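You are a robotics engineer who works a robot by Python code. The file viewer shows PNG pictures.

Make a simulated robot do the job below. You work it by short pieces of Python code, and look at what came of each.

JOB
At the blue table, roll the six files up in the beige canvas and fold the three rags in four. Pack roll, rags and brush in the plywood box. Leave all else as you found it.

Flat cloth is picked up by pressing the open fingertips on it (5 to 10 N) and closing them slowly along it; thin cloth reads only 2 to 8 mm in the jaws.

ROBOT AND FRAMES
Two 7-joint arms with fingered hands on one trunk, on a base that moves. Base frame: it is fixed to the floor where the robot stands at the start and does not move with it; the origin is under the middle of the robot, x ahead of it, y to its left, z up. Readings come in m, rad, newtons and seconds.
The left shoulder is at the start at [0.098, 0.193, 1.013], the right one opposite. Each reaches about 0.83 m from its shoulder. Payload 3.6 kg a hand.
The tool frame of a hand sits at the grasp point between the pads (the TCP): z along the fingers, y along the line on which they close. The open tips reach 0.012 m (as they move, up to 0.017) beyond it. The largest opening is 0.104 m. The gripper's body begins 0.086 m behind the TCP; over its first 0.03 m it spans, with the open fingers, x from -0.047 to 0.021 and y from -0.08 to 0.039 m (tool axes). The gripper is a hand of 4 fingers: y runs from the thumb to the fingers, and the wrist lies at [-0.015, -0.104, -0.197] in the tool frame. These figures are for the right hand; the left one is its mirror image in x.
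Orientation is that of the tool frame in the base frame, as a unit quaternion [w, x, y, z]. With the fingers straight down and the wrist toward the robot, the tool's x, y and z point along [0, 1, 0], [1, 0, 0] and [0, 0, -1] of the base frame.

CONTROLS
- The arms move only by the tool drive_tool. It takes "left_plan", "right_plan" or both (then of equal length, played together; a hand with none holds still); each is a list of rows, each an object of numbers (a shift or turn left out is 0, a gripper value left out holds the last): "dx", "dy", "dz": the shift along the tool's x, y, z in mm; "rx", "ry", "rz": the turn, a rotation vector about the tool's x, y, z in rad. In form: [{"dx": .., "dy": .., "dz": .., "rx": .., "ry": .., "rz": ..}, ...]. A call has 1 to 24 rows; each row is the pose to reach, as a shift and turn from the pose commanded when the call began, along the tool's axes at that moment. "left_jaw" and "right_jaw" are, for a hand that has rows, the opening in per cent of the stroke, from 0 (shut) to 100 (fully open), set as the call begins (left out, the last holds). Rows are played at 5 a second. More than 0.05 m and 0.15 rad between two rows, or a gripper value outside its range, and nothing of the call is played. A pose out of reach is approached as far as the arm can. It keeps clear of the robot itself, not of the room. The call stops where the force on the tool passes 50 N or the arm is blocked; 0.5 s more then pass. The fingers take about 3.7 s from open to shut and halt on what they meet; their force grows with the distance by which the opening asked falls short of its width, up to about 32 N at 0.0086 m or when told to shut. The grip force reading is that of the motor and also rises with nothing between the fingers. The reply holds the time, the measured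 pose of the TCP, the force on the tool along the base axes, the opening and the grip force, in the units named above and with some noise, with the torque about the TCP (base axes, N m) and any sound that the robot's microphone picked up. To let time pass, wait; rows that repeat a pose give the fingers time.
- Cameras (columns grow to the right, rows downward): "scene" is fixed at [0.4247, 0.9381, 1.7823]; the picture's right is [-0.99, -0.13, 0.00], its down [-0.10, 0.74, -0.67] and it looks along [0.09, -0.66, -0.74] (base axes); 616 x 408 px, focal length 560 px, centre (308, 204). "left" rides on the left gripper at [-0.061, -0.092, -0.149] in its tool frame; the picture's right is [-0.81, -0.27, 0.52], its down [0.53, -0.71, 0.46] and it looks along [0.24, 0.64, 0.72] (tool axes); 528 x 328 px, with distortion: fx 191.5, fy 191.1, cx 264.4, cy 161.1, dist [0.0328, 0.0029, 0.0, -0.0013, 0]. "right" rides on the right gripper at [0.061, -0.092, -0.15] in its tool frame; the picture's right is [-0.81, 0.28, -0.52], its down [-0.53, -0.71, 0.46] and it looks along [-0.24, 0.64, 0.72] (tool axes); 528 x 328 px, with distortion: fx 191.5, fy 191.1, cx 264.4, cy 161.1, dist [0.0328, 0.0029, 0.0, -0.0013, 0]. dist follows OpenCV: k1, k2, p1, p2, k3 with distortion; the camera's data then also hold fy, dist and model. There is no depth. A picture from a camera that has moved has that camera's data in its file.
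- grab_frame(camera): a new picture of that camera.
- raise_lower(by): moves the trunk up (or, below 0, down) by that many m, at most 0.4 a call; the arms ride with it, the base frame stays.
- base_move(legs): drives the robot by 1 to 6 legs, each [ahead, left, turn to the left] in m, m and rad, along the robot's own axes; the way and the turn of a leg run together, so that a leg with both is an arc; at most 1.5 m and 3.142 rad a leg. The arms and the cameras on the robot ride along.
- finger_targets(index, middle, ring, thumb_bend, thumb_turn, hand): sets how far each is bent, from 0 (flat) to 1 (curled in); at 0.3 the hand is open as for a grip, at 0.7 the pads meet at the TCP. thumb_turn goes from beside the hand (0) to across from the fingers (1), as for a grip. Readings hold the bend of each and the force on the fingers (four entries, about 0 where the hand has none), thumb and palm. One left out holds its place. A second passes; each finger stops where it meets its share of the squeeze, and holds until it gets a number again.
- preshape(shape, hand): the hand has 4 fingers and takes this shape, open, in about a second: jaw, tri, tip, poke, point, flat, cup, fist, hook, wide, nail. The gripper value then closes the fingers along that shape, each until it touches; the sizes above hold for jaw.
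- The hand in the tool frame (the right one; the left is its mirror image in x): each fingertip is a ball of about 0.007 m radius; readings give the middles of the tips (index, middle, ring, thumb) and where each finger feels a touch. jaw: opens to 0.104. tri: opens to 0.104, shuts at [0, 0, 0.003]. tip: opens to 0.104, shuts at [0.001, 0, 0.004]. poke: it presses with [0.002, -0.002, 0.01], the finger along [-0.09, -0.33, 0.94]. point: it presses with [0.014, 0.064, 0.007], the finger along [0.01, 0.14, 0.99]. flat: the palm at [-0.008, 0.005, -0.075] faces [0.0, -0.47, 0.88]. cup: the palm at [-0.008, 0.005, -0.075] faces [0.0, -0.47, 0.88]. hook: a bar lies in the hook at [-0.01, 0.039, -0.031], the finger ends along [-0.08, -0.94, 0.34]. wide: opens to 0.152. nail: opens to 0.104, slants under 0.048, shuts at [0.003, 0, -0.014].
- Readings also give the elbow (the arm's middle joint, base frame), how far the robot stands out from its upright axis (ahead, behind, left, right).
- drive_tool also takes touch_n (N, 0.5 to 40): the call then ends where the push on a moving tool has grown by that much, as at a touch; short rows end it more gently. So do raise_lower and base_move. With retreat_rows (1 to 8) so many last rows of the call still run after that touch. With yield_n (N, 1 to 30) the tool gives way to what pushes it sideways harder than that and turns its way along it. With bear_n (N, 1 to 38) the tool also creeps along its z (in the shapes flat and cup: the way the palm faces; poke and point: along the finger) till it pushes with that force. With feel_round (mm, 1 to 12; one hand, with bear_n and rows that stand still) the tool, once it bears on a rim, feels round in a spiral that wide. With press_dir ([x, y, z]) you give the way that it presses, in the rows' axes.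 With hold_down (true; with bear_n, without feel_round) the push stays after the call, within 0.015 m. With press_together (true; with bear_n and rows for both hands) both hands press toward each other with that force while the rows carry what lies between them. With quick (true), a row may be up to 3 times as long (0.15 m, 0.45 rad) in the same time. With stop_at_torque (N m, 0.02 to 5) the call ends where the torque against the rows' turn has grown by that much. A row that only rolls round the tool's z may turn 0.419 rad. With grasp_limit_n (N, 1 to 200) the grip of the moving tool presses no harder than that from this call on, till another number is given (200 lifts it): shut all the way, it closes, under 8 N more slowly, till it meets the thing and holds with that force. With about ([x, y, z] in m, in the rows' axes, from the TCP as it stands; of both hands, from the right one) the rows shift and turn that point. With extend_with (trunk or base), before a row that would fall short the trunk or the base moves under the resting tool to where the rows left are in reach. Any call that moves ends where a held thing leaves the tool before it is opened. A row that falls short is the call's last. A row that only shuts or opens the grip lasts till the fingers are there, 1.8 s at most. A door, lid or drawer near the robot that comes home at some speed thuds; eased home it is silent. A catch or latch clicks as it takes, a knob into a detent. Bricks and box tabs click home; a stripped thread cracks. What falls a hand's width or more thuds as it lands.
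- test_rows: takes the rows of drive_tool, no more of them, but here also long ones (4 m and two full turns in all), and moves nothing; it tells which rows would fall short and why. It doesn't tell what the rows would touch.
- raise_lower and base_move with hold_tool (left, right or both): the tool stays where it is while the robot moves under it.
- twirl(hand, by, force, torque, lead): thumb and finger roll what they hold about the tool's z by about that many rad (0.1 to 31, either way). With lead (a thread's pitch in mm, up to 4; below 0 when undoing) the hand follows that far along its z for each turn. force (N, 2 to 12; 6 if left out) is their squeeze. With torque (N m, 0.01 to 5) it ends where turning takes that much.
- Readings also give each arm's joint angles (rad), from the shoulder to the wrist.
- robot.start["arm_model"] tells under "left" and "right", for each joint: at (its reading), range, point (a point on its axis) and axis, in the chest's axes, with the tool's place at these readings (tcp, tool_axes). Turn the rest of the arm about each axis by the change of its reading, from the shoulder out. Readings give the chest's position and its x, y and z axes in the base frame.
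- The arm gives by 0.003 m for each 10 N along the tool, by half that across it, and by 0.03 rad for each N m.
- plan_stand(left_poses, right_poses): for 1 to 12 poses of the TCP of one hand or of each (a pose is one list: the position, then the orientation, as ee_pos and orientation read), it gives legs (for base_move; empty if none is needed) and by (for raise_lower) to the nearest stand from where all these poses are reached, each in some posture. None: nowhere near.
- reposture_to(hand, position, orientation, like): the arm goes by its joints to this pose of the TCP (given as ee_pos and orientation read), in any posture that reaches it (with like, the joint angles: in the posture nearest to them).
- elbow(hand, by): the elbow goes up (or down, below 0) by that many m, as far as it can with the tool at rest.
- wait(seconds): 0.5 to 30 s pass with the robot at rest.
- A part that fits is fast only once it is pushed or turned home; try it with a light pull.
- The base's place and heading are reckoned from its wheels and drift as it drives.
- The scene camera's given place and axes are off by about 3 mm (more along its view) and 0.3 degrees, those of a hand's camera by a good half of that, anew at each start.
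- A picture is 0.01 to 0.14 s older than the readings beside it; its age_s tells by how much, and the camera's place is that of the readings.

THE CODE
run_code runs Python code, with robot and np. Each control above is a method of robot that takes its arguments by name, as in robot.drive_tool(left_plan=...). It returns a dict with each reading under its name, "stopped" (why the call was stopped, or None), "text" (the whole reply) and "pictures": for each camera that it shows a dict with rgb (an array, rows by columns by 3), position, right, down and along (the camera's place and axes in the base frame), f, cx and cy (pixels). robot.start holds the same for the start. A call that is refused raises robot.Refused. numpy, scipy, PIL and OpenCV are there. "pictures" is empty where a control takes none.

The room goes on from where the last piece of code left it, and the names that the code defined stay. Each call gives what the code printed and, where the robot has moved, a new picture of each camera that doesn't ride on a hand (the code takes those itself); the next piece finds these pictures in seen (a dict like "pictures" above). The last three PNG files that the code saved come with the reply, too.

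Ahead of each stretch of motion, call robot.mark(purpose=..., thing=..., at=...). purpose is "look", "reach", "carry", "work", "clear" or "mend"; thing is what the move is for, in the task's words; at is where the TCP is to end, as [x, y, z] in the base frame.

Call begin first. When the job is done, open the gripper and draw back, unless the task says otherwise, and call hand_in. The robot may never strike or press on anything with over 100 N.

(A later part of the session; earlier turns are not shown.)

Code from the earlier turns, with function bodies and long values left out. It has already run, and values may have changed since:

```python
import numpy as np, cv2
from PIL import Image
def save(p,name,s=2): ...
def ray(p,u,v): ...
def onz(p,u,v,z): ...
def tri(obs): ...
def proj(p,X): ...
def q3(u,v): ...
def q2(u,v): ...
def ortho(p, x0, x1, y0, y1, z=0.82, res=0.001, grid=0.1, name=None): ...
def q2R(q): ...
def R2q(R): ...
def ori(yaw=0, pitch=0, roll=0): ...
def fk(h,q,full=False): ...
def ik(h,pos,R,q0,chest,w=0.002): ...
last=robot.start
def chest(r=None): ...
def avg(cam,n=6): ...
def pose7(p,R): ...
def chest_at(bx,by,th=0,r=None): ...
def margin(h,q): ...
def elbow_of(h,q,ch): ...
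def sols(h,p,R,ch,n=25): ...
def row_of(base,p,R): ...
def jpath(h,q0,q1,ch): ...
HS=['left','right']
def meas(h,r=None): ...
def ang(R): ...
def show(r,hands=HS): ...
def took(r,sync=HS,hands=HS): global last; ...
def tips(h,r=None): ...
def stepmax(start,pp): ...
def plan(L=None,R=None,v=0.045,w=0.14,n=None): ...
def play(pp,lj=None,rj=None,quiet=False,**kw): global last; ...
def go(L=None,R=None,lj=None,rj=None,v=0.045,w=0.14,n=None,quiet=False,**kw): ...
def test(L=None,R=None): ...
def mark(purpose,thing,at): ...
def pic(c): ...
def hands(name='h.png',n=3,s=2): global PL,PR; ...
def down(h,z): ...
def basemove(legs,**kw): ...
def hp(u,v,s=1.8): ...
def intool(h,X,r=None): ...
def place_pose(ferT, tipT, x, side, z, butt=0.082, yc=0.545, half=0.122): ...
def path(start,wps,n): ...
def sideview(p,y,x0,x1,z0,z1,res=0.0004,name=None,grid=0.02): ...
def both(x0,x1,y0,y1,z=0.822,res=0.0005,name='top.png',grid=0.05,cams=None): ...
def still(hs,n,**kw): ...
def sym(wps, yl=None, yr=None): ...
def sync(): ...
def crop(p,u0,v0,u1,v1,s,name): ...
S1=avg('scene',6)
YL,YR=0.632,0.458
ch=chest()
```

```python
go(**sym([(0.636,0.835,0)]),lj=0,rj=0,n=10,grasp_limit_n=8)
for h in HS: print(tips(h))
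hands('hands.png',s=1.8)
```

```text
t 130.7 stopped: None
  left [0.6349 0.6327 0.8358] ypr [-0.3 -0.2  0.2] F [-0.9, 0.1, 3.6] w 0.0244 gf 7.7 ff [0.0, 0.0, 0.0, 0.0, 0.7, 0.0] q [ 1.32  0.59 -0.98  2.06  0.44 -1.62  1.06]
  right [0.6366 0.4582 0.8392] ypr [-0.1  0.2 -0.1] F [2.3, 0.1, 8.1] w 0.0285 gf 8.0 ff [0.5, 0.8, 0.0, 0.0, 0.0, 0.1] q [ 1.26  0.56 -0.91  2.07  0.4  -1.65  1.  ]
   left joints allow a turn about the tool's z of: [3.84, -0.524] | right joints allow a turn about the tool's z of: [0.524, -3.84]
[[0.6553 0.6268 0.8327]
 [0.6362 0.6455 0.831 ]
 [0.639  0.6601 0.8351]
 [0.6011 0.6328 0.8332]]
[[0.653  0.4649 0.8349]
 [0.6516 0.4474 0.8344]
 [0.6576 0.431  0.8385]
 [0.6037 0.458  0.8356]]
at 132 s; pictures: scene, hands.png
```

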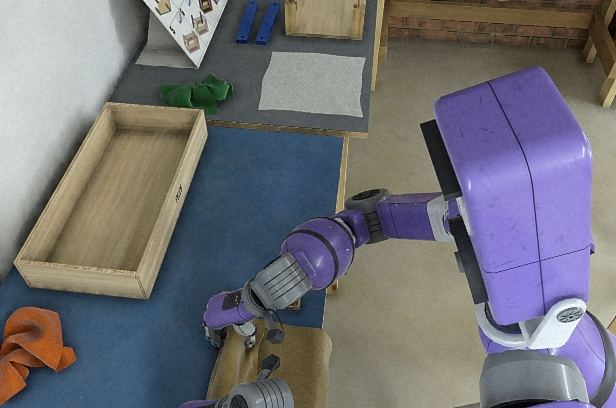

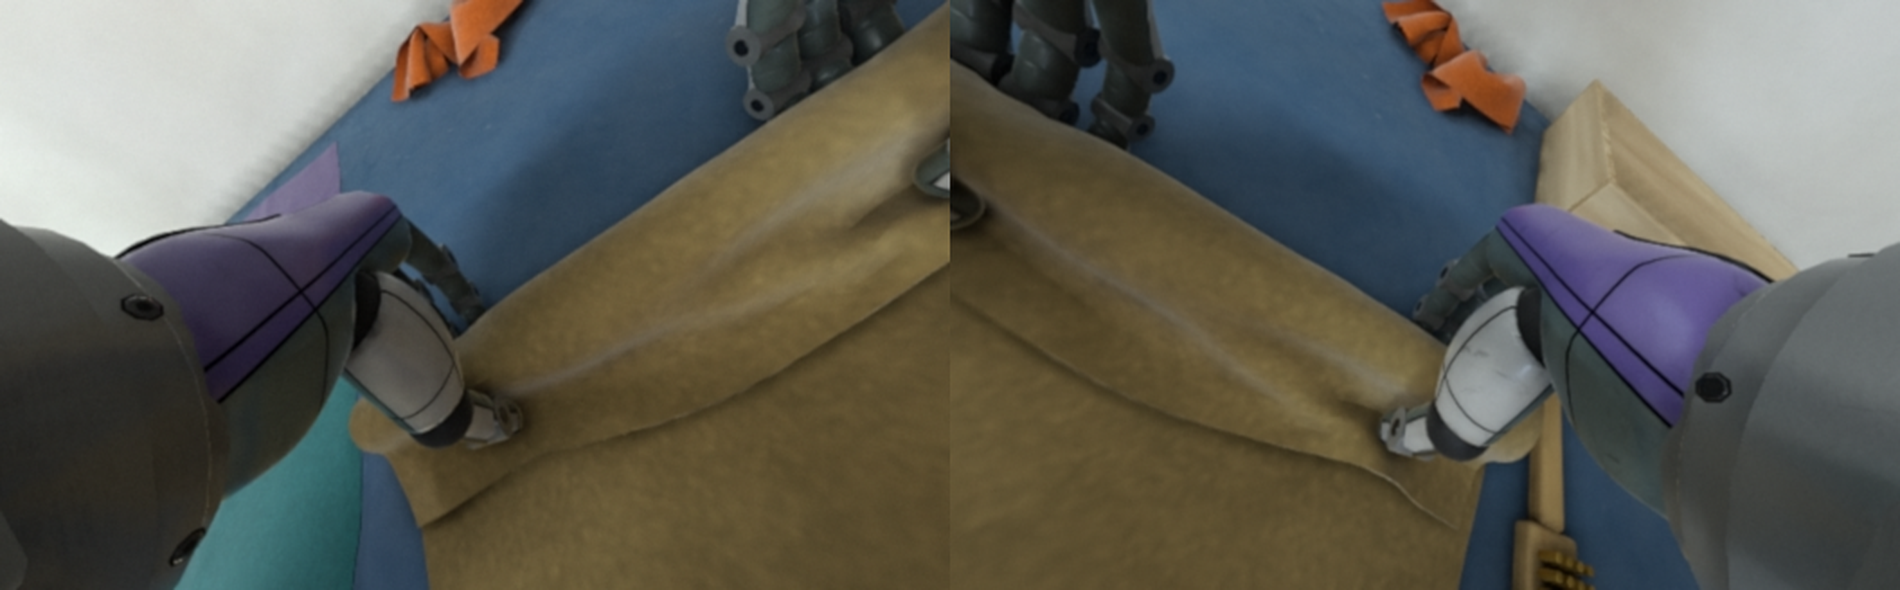

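```python
sync()
def about(px,pz,pt,off):
    # TCP (x,z) that puts the tool point off=(y,z) at (px,pz) with this pitch
    v=ori(0,pt)@np.array([0,off[0],off[1]]);return (px-v[0],pz-v[2],pt)
TH=(-0.0335,0.003)
wps=[about(0.62,0.8355,0,TH),about(0.69,0.8355,10,TH),about(0.715,0.835,25,TH),about(0.72,0.8345,35,TH),about(0.72,0.8345,45,TH)]
W=sym(wps);test(**W)
mark('work','beige canvas',(wps[-1][0],YR,wps[-1][1]))
go(**W,v=0.02,w=0.09)
for h in HS: print(tips(h),last[h+'_elbow'])
hands('hands.png',s=1.8)
S1=avg('scene',6);crop(S1,100,260,340,408,6,'crop.png')
```

```text
every row is in reach
t 137.6 stopped: None
  left [0.7421 0.6316 0.8595] ypr [ 0.2 45.4 -0.1] F [-0.3, -0.9, -0.6] w 0.0118 gf 7.6 ff [0.1, 0.0, 0.0, 0.0, 0.7, 0.0] q [ 1.13  0.57 -1.06  1.88 -0.57 -1.08  1.38]
  right [0.7405 0.4587 0.8549] ypr [ 0.1 44.6  0.2] F [-0.3, 1.3, -1.3] w 0.0037 gf 8.0 ff [0.1, 0.3, 0.0, 0.0, 0.5, 0.1] q [ 1.06  0.55 -0.97  1.88 -0.56 -1.03  1.32]
   left joints allow a turn about the tool's z of: [1.92, -2.967] | right joints allow a turn about the tool's z of: [1.396, -1.745]
[[0.7542 0.6253 0.8677]
 [0.7434 0.6428 0.8553]
 [0.7441 0.6593 0.8603]
 [0.7289 0.6304 0.8429]] [0.368, 0.887, 0.915]
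[[0.7463 0.464  0.8545]
 [0.7459 0.4476 0.8521]
 [0.7561 0.4315 0.869 ]
 [0.7255 0.458  0.8345]] [0.354, 0.212, 0.902]
at 138 s; pictures: scene, hands.png, crop.png
```

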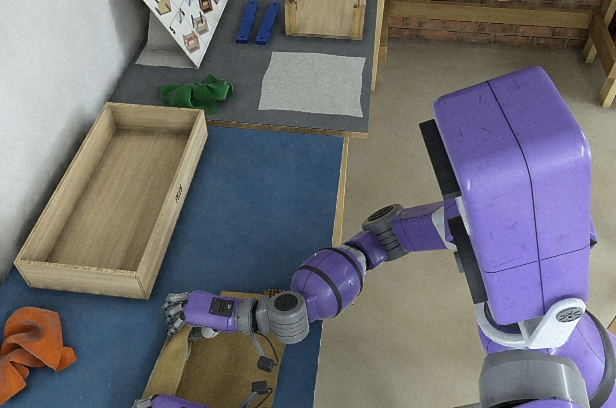

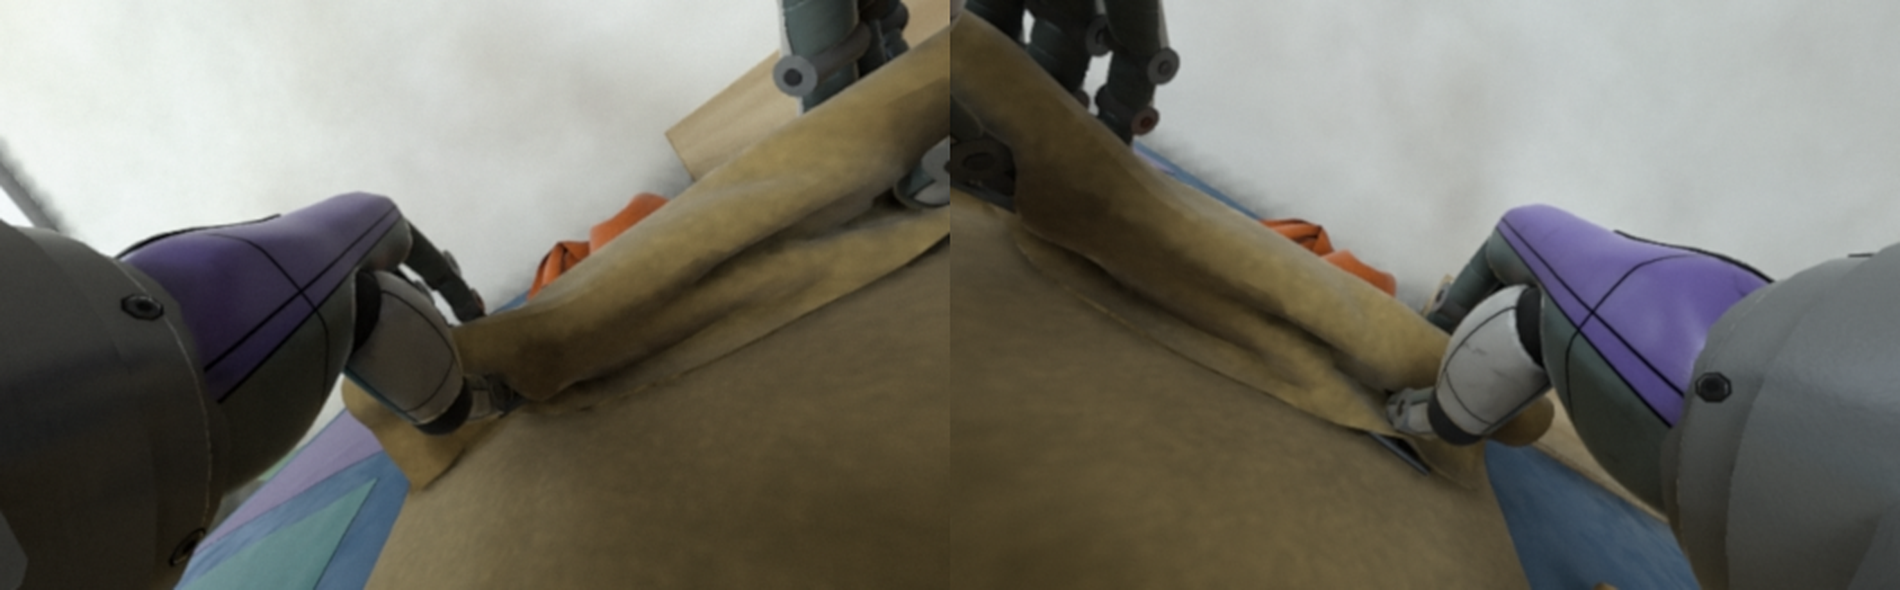

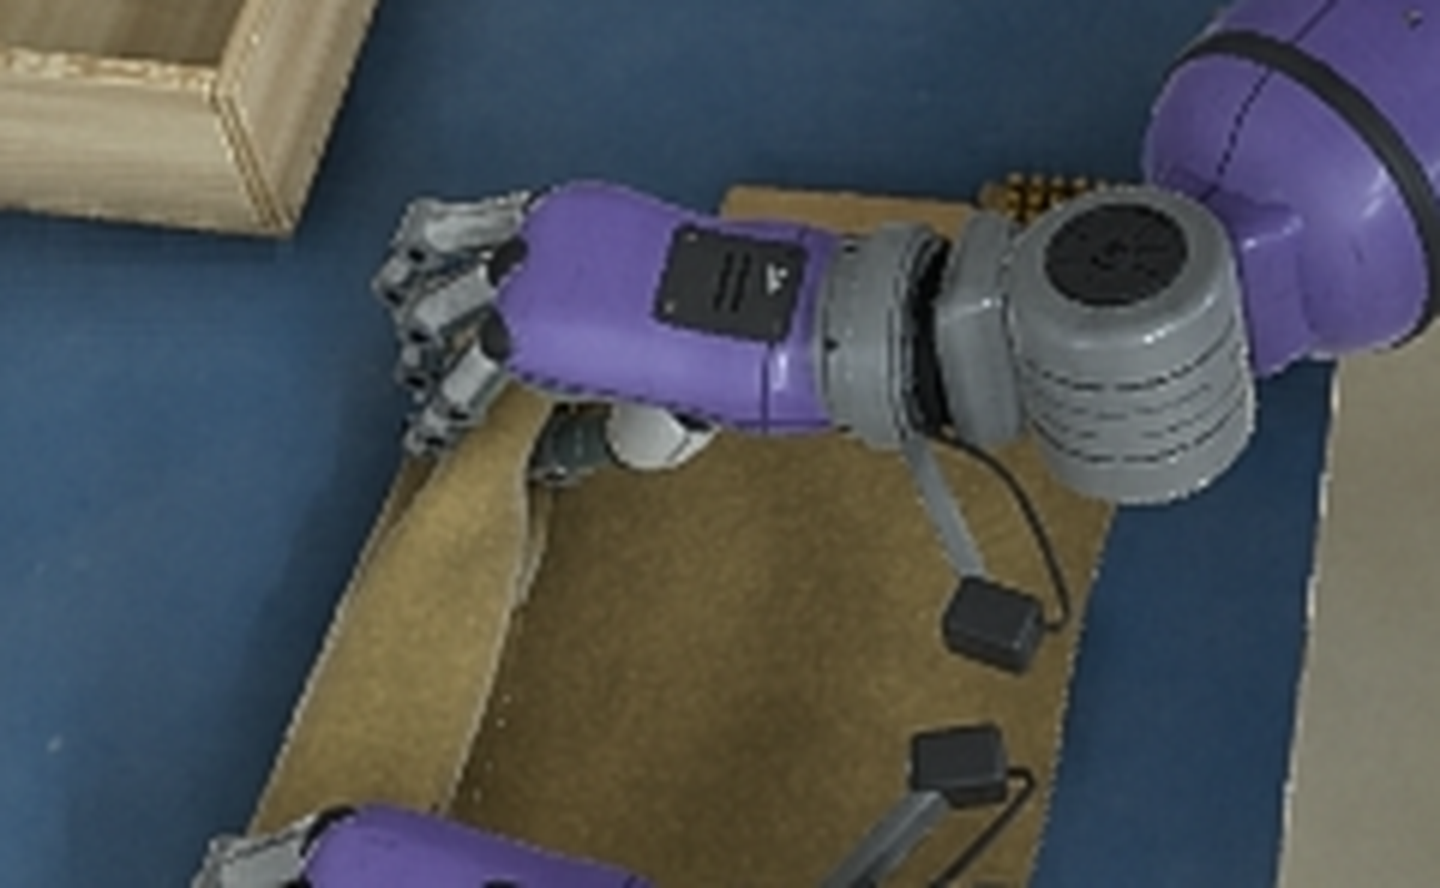

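```python
PL,PR=avg('left',8),avg('right',8)
def enh(a,g=0.7): return (255*(a/255.)**g).clip(0,255).astype(np.uint8)
def crop(p,u0,v0,u1,v1,s,name,g=1):
    Image.fromarray(enh(p['rgb'][v0:v1,u0:u1],g)).resize((int((u1-u0)*s),int((v1-v0)*s)),Image.LANCZOS).save(name)
crop(PL,170,0,528,300,4.5,'cl.png',0.65);crop(PR,0,0,358,300,4.5,'cr.png',0.65)
print('blade',onz(*hp(1425,471),0.824),onz(*hp(1375,435),0.826))
print('lip R',[onz(*hp(*uv),0.826)[:2] for uv in [(1020,245),(1100,310),(1250,390),(1360,428),(1470,487)]])
print('lip L',[onz(*hp(*uv),0.826)[:2] for uv in [(420,490),(570,410),(700,368),(850,290),(945,238)]])
```

```text
blade [0.6963 0.4442 0.824 ] [0.7    0.4701 0.826 ]
lip R [array([0.7101, 0.6067]), array([0.6946, 0.5722]), array([0.6897, 0.5209]), array([0.6996, 0.4772]), array([0.6976, 0.4212])]
lip L [array([0.712 , 0.6836]), array([0.7144, 0.6011]), array([0.7   , 0.5506]), array([0.7044, 0.5003]), array([0.709 , 0.4716])]
at 138 s; pictures: cl.png, cr.png
```

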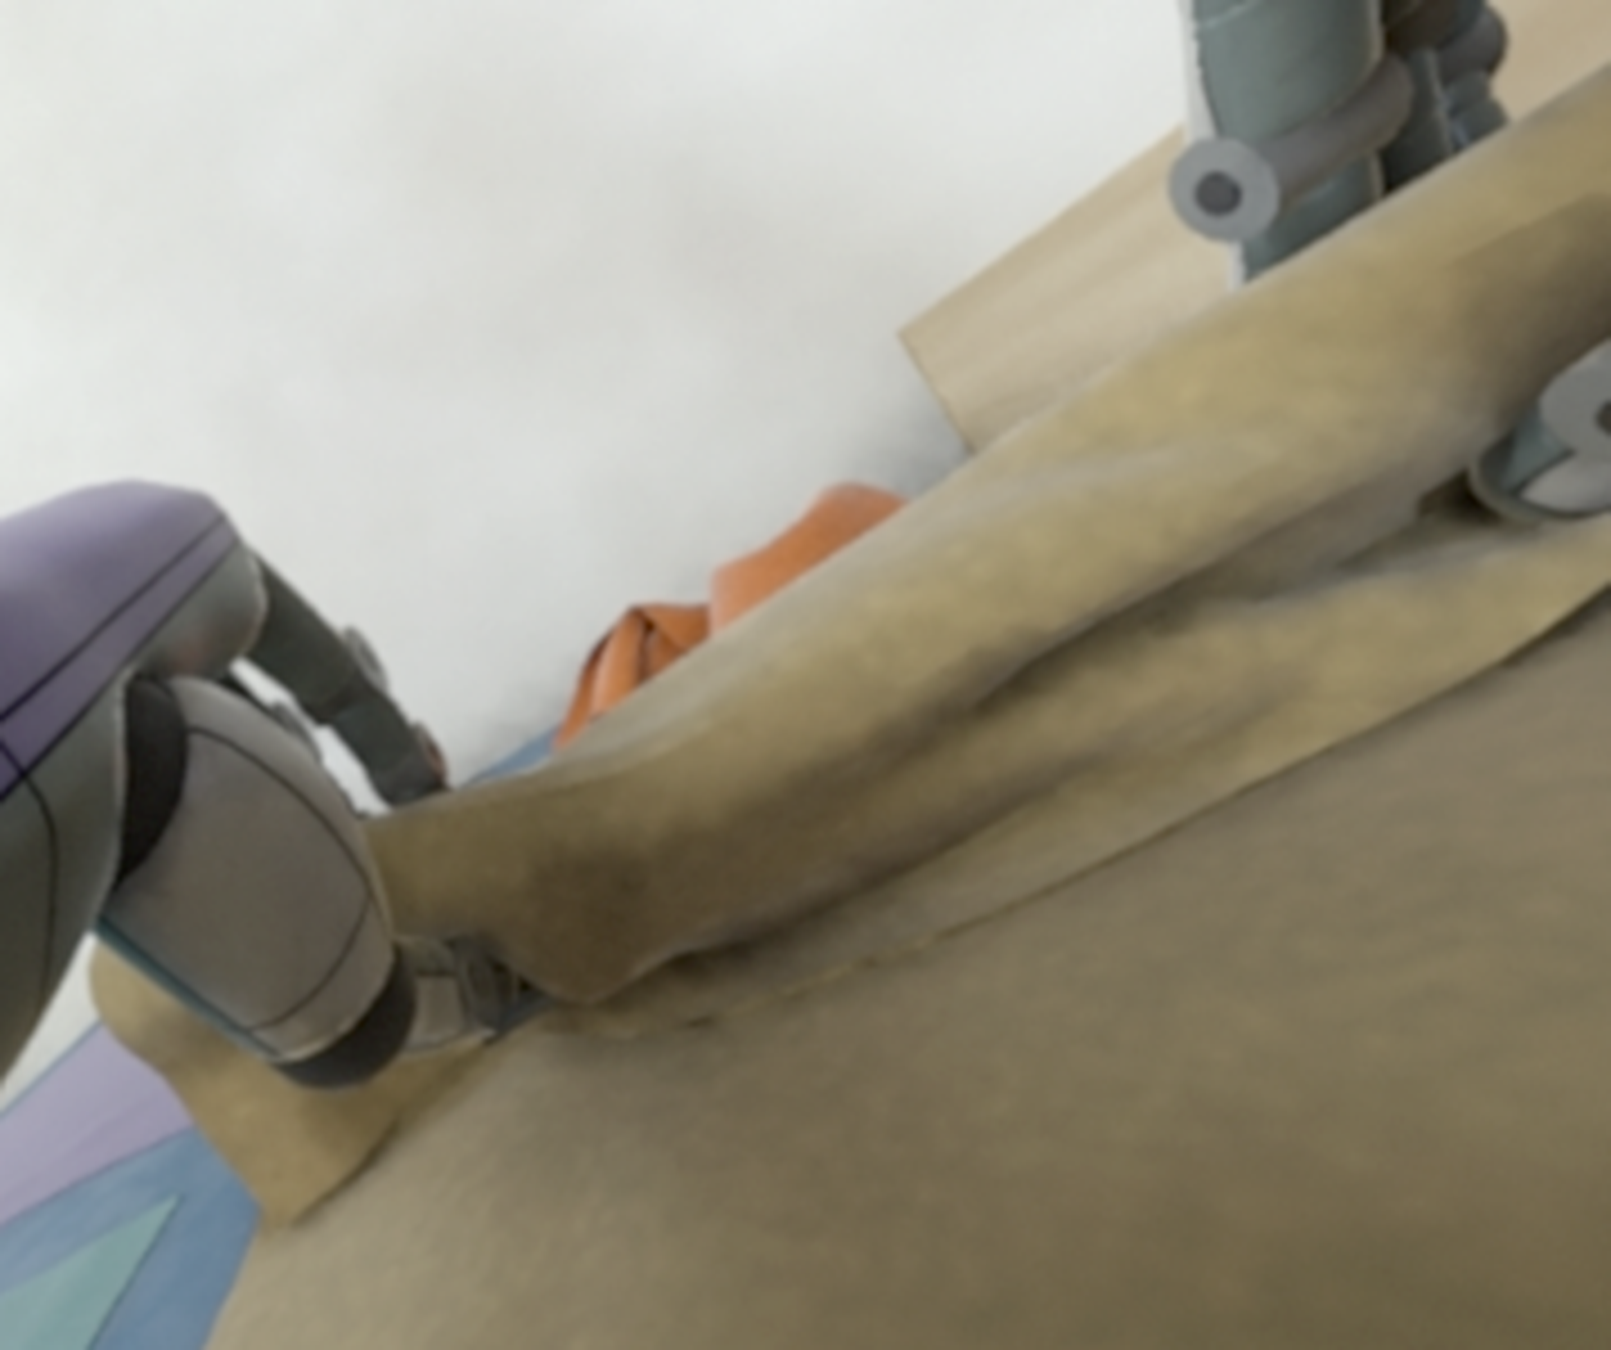

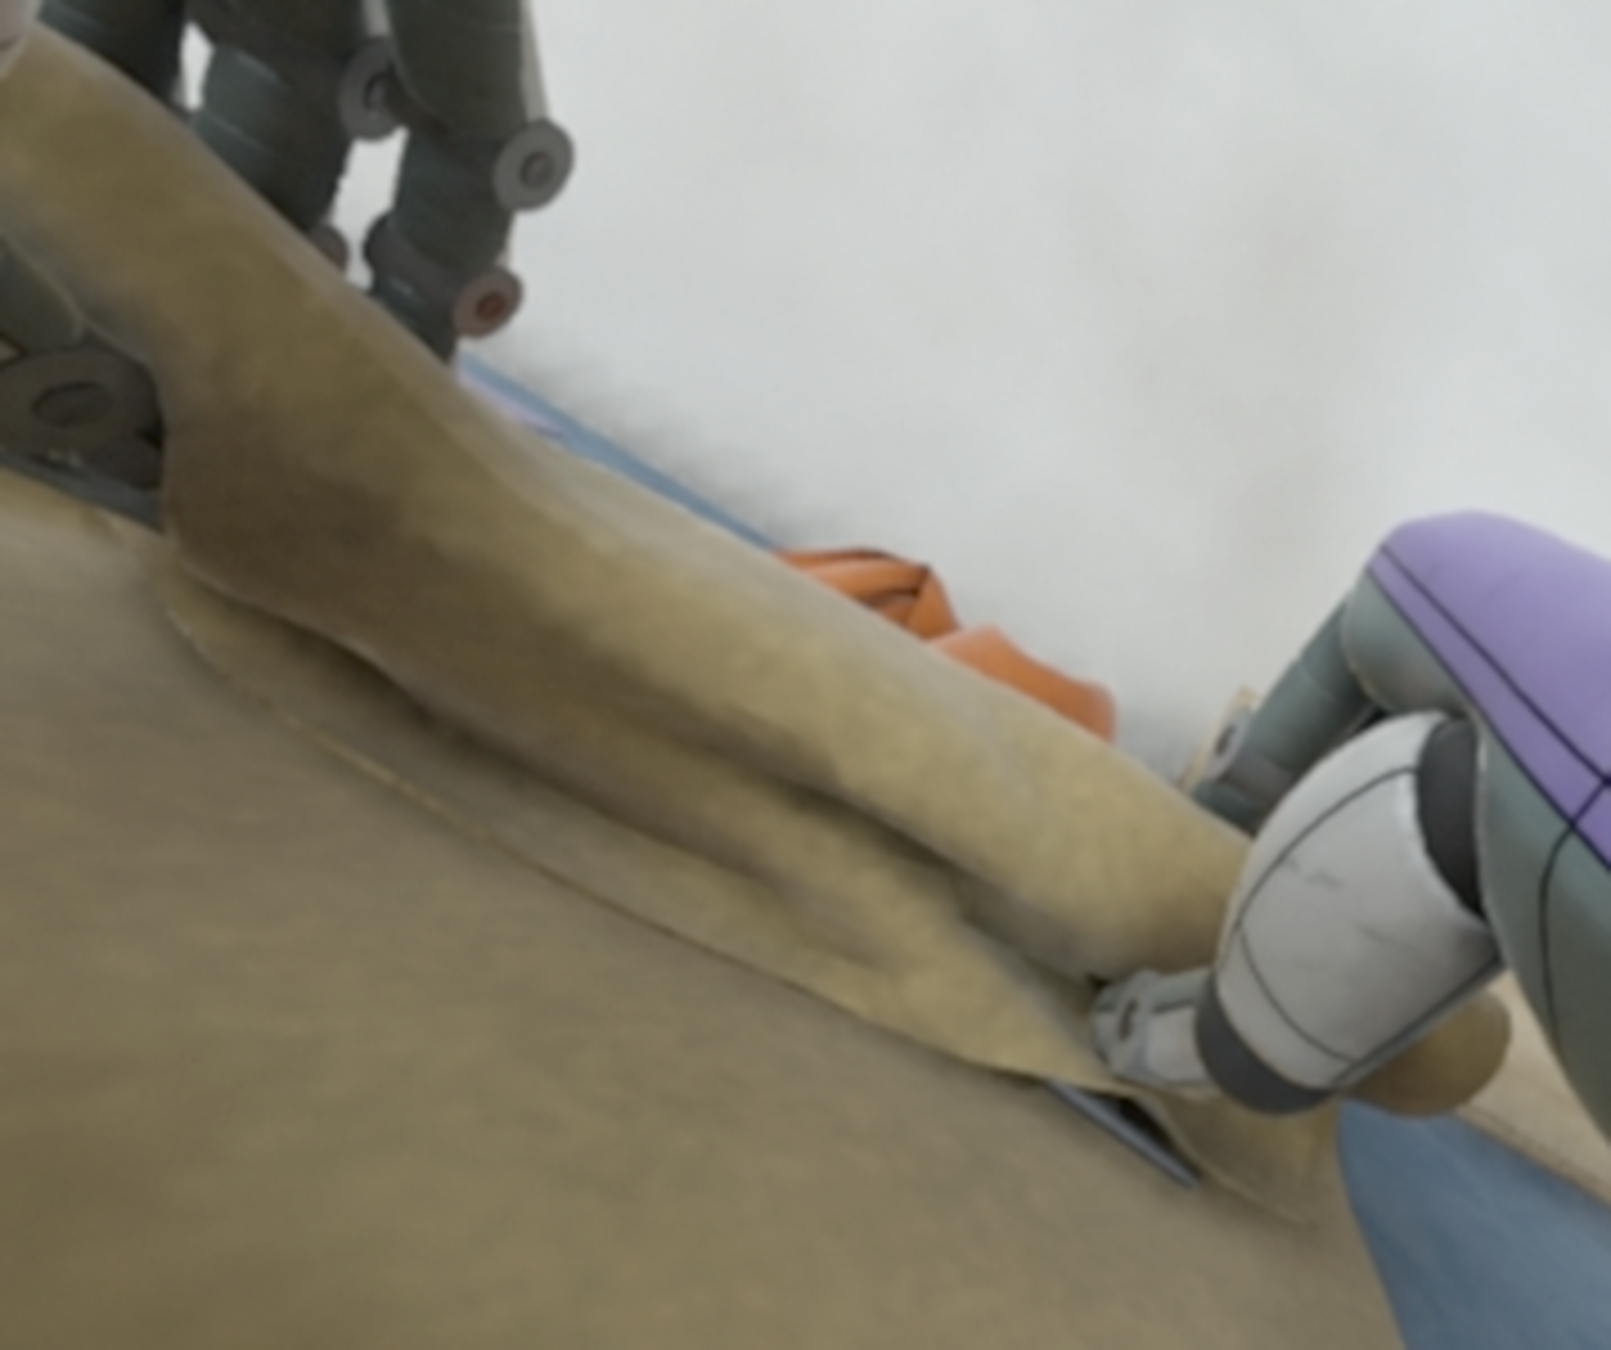

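```python
sync()
mark('work','beige canvas',(0.695,YR,0.856))
W=dict(L=[((0.738,YL,0.866),ori(0,46)),((0.715,YL,0.867),ori(0,47)),((0.697,YL,0.856),ori(0,47))],R=[((0.737,YR,0.869),ori(0,46)),((0.714,YR,0.872),ori(0,47)),((0.696,YR,0.860),ori(0,47))])
go(**W,v=0.01)
for h in HS: print(tips(h),last[h+'_elbow'])
hands('hands.png',s=1.8)
S1=avg('scene',6);crop(S1,100,260,340,408,6,'crop.png')
```

```text
t 140.0 stopped: None
  left [0.6975 0.6327 0.8563] ypr [-0.  46.7  0.1] F [-0.2, 0.1, -0.2] w 0.0111 gf 8.0 ff [0.0, 0.1, 0.0, 0.1, 0.0, 0.0] q [ 1.05  0.63 -1.09  2.02 -0.66 -1.16  1.41]
  right [0.6972 0.4576 0.8599] ypr [-0.3 46.7  0.2] F [0.0, 0.0, -0.9] w 0.0041 gf 8.9 ff [0.3, 0.0, 0.0, 0.0, 0.2, 0.0] q [ 0.97  0.6  -0.99  2.04 -0.67 -1.11  1.34]
   left joints allow a turn about the tool's z of: [1.92, -1.396] | right joints allow a turn about the tool's z of: [1.396, -1.92]
[[0.7075 0.6282 0.8637]
 [0.6966 0.644  0.8519]
 [0.6977 0.6602 0.8564]
 [0.6865 0.6311 0.8424]] [0.344, 0.901, 0.907]
[[0.703  0.4629 0.8597]
 [0.7019 0.4471 0.8568]
 [0.7121 0.4303 0.8746]
 [0.6844 0.4556 0.8425]] [0.329, 0.198, 0.895]
at 142 s; pictures: scene, hands.png, crop.png
```

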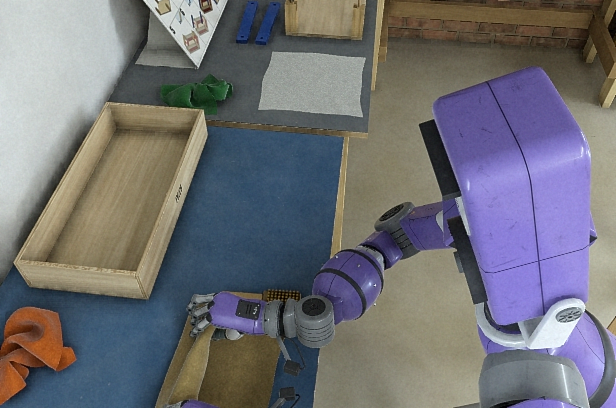

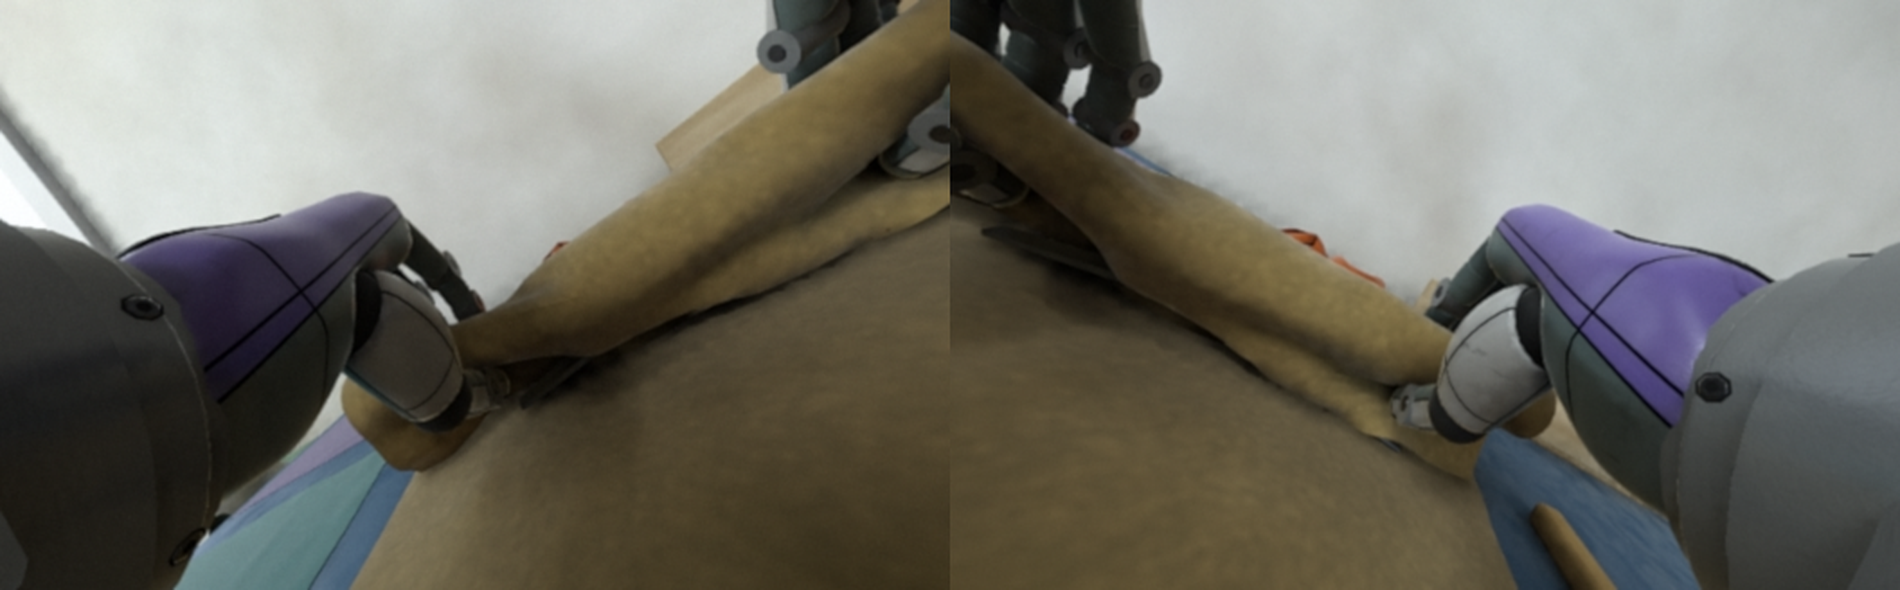

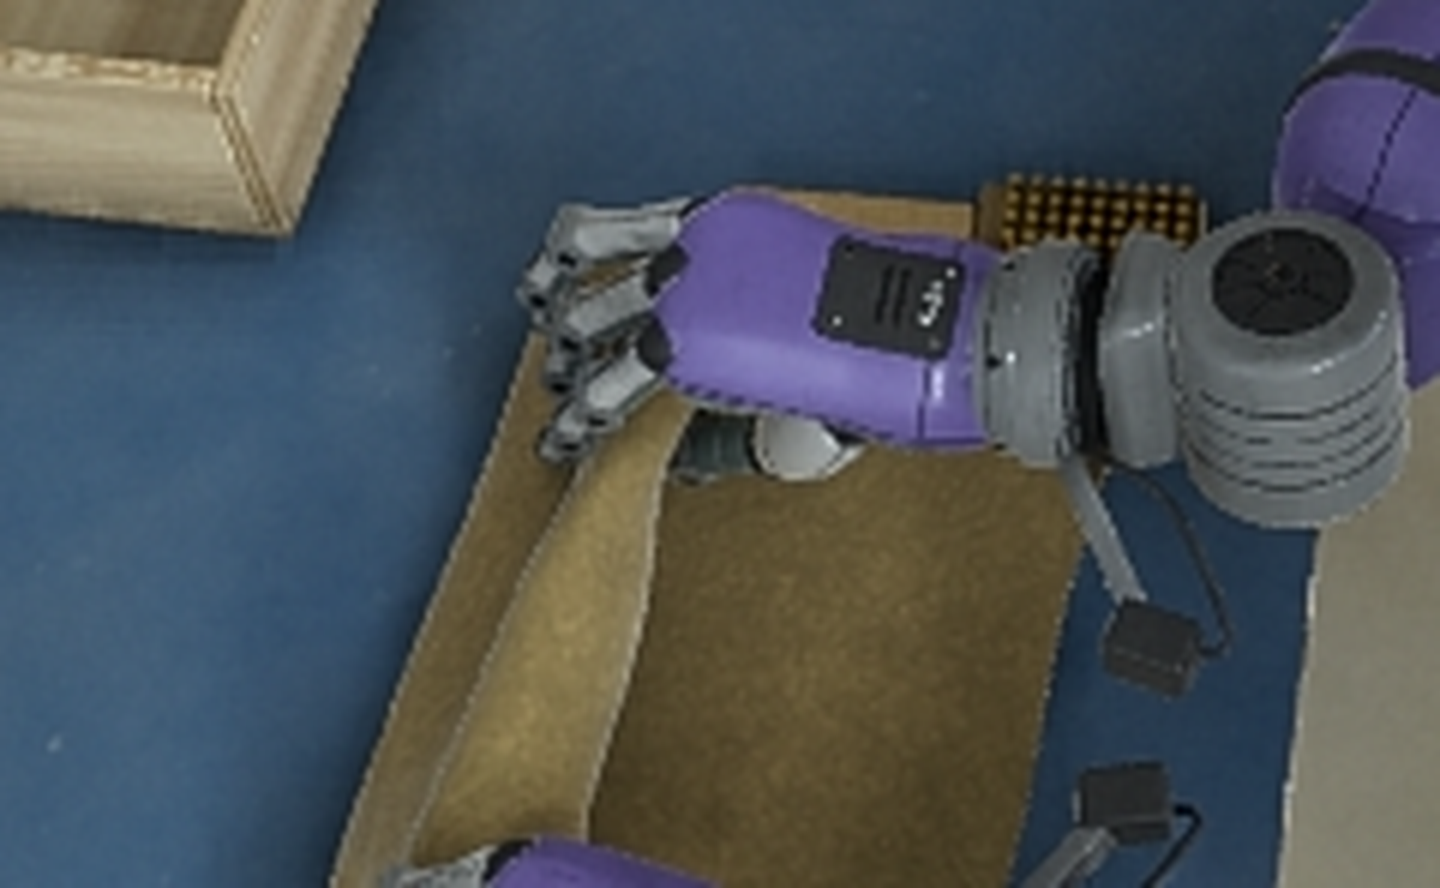

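```python
print('flat tip',tri([hp(523,405),hp(985,232)]),onz(*hp(585,360),0.826),onz(*hp(1105,270),0.826))
print('thin tip',onz(*hp(1397,448),0.824))
print('tuck R',[onz(*hp(*uv),0.824)[:2] for uv in [(1130,290),(1220,342),(1300,400),(1370,436),(1470,480)]])
print('tuck L',[onz(*hp(*uv),0.824)[:2] for uv in [(420,470),(620,345),(720,308),(850,250),(945,215)]])
ortho(S1,0.42,0.85,0.3,0.65,z=0.835,res=0.0005,grid=0.025,name='top.png')
```

```text
flat tip (array([0.678 , 0.6211, 0.8274]), [0.003, 0.003]) [0.7029 0.5883 0.826 ] [0.6893 0.5927 0.826 ]
thin tip [0.6665 0.4533 0.824 ]
tuck R [array([0.6874, 0.5811]), array([0.681 , 0.5413]), array([0.6663, 0.5014]), array([0.6653, 0.4675]), array([0.671 , 0.4095])]
tuck L [array([0.6839, 0.6907]), array([0.7036, 0.5697]), array([0.6876, 0.5277]), array([0.6812, 0.4841]), array([0.6734, 0.4638])]
at 142 s; pictures: top.png
```

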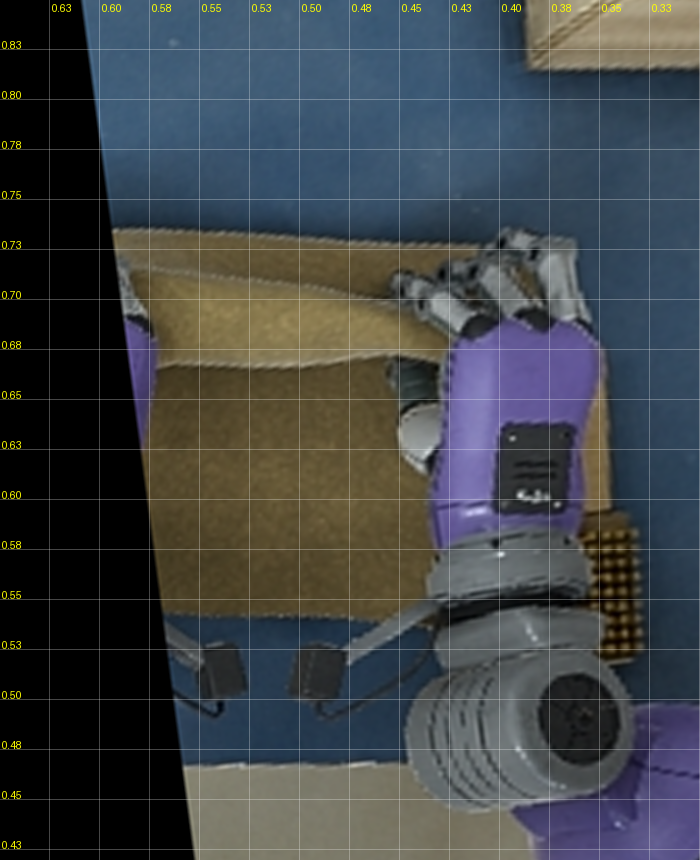

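```python
sync()
go(**sym([(0.680,0.853,38),(0.658,0.852,20)]),lj=45,rj=45,n=7)
for h in HS: print(tips(h))
sync()
go(**sym([(0.658,0.872,10),(0.675,0.878,0)]),lj=85,rj=85,n=6)
hands('hands.png',s=1.8)
S1=avg('scene',6);ortho(S1,0.42,0.85,0.3,0.65,z=0.835,res=0.0005,grid=0.025,name='top.png')
```

```text
t 146.7 stopped: None
  left [0.6575 0.6315 0.852 ] ypr [ 0.1 19.9 -0. ] F [0.1, -0.6, 0.7] w 0.0466 gf 0.1 ff [0.0, 0.0, 0.0, 0.0, 0.0, 0.1] q [ 1.18  0.62 -1.    2.16  0.01 -1.47  1.12]
  right [0.6575 0.4582 0.8517] ypr [ 0.2 20.3 -0.3] F [-0.1, 0.4, -0.6] w 0.0466 gf 0.1 ff [0.0, 0.0, 0.1, 0.0, 0.0, 0.0] q [ 1.11  0.59 -0.92  2.17 -0.02 -1.45  1.04]
   left joints allow a turn about the tool's z of: [4.538, -1.047] | right joints allow a turn about the tool's z of: [1.047, -4.538]
[[0.6873 0.626  0.8579]
 [0.6886 0.6423 0.8586]
 [0.6858 0.6583 0.8631]
 [0.6276 0.6315 0.8389]]
[[0.6874 0.4644 0.8581]
 [0.6874 0.4467 0.8583]
 [0.6861 0.4301 0.8621]
 [0.6285 0.4589 0.8385]]
t 148.2 stopped: None
  left [0.6754 0.6322 0.878 ] ypr [ 0.1  0.2 -0. ] F [0.0, -0.1, 0.7] w 0.0873 gf 0.0 ff [0.0, 0.0, 0.1, 0.1, 0.0, 0.1] q [ 1.38  0.5  -0.86  1.95  0.48 -1.68  0.93]
  right [0.6751 0.4573 0.8781] ypr [0.2 0.1 0.2] F [-0.1, 0.6, -0.8] w 0.0892 gf 0.1 ff [0.0, 0.1, 0.0, 0.1, 0.0, 0.0] q [ 1.32  0.47 -0.78  1.95  0.44 -1.7   0.86]
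   left joints allow a turn about the tool's z of: [3.665, -0.524] | right joints allow a turn about the tool's z of: [0.524, -3.665]
at 148 s; pictures: scene, hands.png, top.png
```

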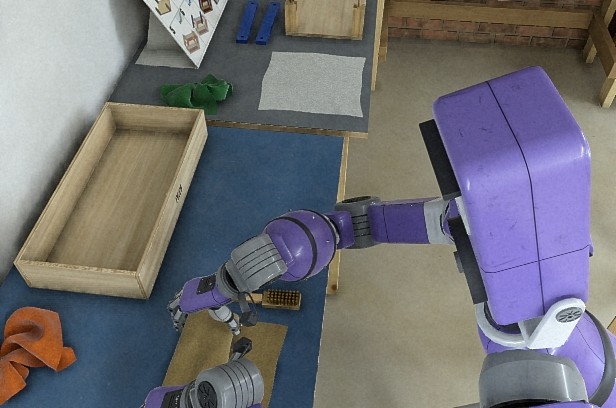

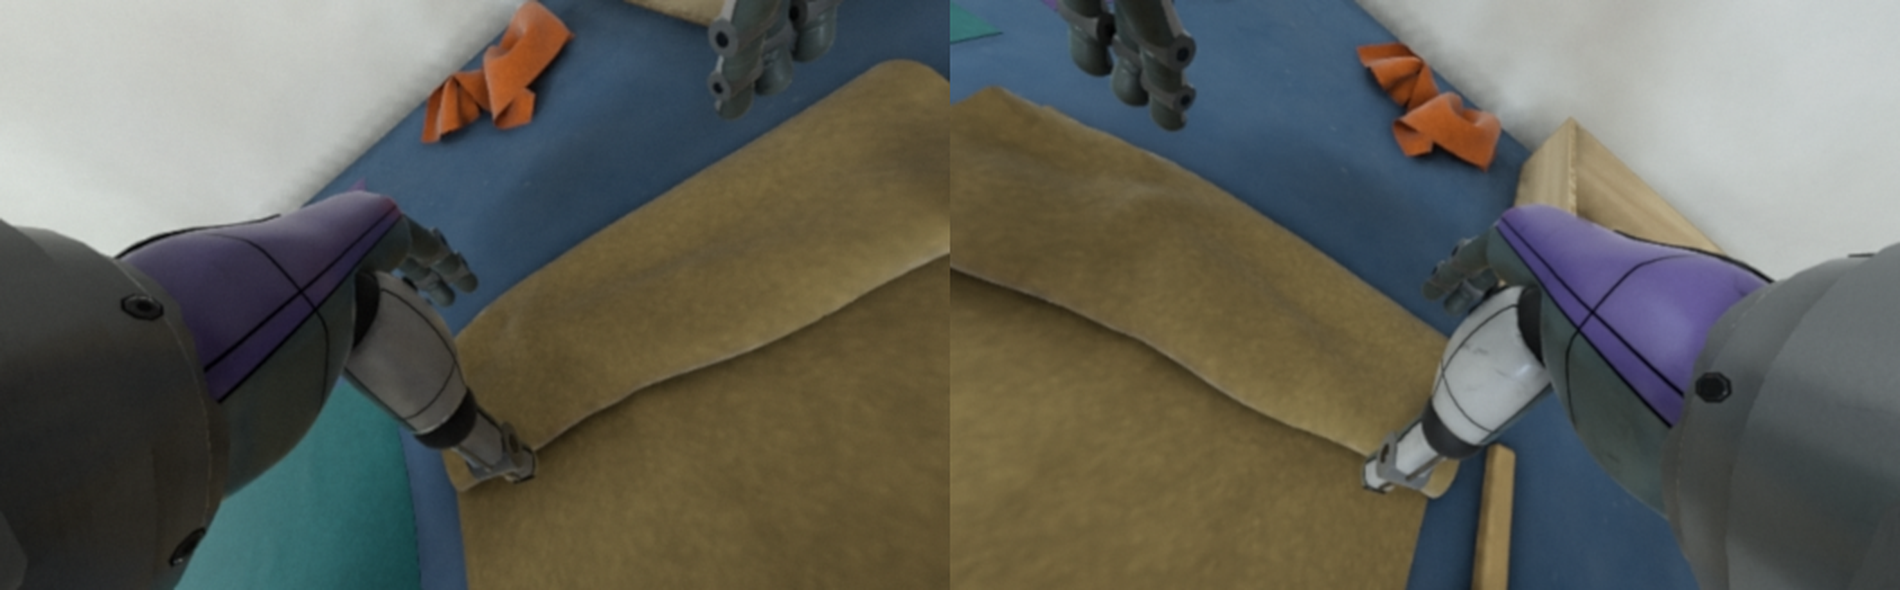

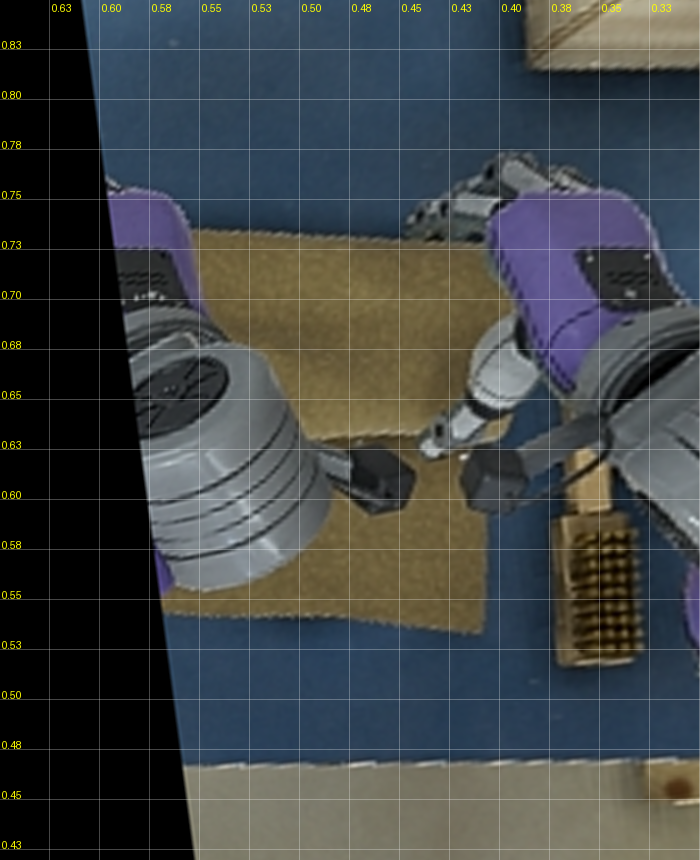

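```python
PL,PR=avg('left',12),avg('right',12)
STORE=[('roll1',PL,PR)]
def warp(p,X,Y,z,off=(0,0,0),hp_=True):
    uv,d=proj(p,np.c_[X.ravel()+off[0],Y.ravel()+off[1],np.broadcast_to(z,X.shape).ravel()+off[2]])
    g=p['rgb'].astype(np.float32).sum(2)
    return cv2.remap(g,uv[:,0].reshape(X.shape).astype(np.float32),uv[:,1].reshape(X.shape).astype(np.float32),cv2.INTER_CUBIC)
def hpf(a,s=4): return a-cv2.GaussianBlur(a,(0,0),s)
xs=np.arange(0.76,0.56,-0.0007);ys=np.arange(0.62,0.46,-0.0007);X,Y=np.meshgrid(xs,ys,indexing='ij')
# flat canvas in front as reference
m=(X<0.618)&(X>0.575)&(Y>0.50)&(Y<0.59)
A=hpf(warp(PL,X,Y,0.822));best=[]
for dx in np.arange(-0.012,0.0121,0.0005):
    for dy in np.arange(-0.006,0.0061,0.0005):
        B=hpf(warp(PR,X,Y,0.822,(dx,dy,0)));best.append((np.corrcoef(A[m],B[m])[0,1],dx,dy))
best.sort(reverse=True);print(np.array(best[:5]))
```

```text
[[ 0.1319 -0.012  -0.006 ]
 [ 0.1317 -0.012  -0.0055]
 [ 0.1279 -0.012  -0.005 ]
 [ 0.1191 -0.012  -0.0045]
 [ 0.1122 -0.012  -0.004 ]]
at 148 s; pictures: none, as the robot has not moved
```

```python
sync()
print('front',[onz(*hp(*uv),0.828)[:2] for uv in [(540,447),(650,387),(800,325),(940,255),(960,270),(1140,338),(1365,452)]])
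mark('work','beige canvas',(0.606,YR,0.834))
go(**sym([(0.64,0.880,4),(0.607,0.865,8),(0.604,0.840,9)]),lj=10,rj=10,n=12)
sync()
r=go(**sym([(0.604,0.831,9)]),n=3,touch_n=3)
for h in HS: print(tips(h))
hands('hands.png',s=1.8)
```

```text
front [array([0.637 , 0.6359]), array([0.6397, 0.5685]), array([0.6361, 0.4995]), array([0.6384, 0.446 ]), array([0.6319, 0.6381]), array([0.6366, 0.5745]), array([0.6339, 0.4509])]
t 151.1 stopped: None
  left [0.6036 0.6324 0.8398] ypr [0.2 8.9 0.2] F [-0.3, 0.1, 0.1] w 0.0122 gf 0.0 ff [0.0, 0.0, 0.1, 0.0, 0.0, 0.1] q [ 1.17  0.63 -0.99  2.26  0.18 -1.64  1.12]
  right [0.6039 0.4583 0.8398] ypr [-0.2  9.  -0.1] F [0.2, 0.7, -0.7] w 0.0104 gf 0.0 ff [0.1, 0.1, 0.0, 0.0, 0.0, 0.1] q [ 1.09  0.6  -0.9   2.27  0.15 -1.65  1.04]
   left joints allow a turn about the tool's z of: [4.363, -0.524] | right joints allow a turn about the tool's z of: [0.524, -4.363]
t 152.3 stopped: stopped in row 3 (left hand): the force on the tool changed by as much as was asked; the commanded pose now lies on the row's line, as far along as the tool got
  left [0.6035 0.6315 0.8346] ypr [-0.1  9.  -0.2] F [-0.3, -0.1, 1.2] w 0.0122 gf 0.2 ff [0.0, 0.0, 0.1, 0.1, 0.4, 0.1] q [ 1.16  0.64 -0.99  2.26  0.18 -1.62  1.12]
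  right [0.6037 0.4584 0.8349] ypr [-0.2  9.  -0.1] F [0.0, 0.6, -0.4] w 0.01 gf 0.1 ff [0.1, 0.0, 0.0, 0.0, 0.1, 0.1] q [ 1.08  0.6  -0.9   2.26  0.14 -1.63  1.04]
   left joints allow a turn about the tool's z of: [4.363, -0.524] | right joints allow a turn about the tool's z of: [0.524, -4.363] | stopped in row 3 (left hand): the force on the tool changed by as much as was asked; the commanded pose now lies on the row's line, as far along as the tool got
[[0.6163 0.6257 0.8325]
 [0.616  0.6422 0.833 ]
 [0.6163 0.6585 0.8376]
 [0.5916 0.6318 0.8293]]
[[0.6161 0.4651 0.8329]
 [0.6162 0.4471 0.8321]
 [0.616  0.431  0.8373]
 [0.5916 0.4581 0.8302]]
at 152 s; pictures: scene, hands.png
```

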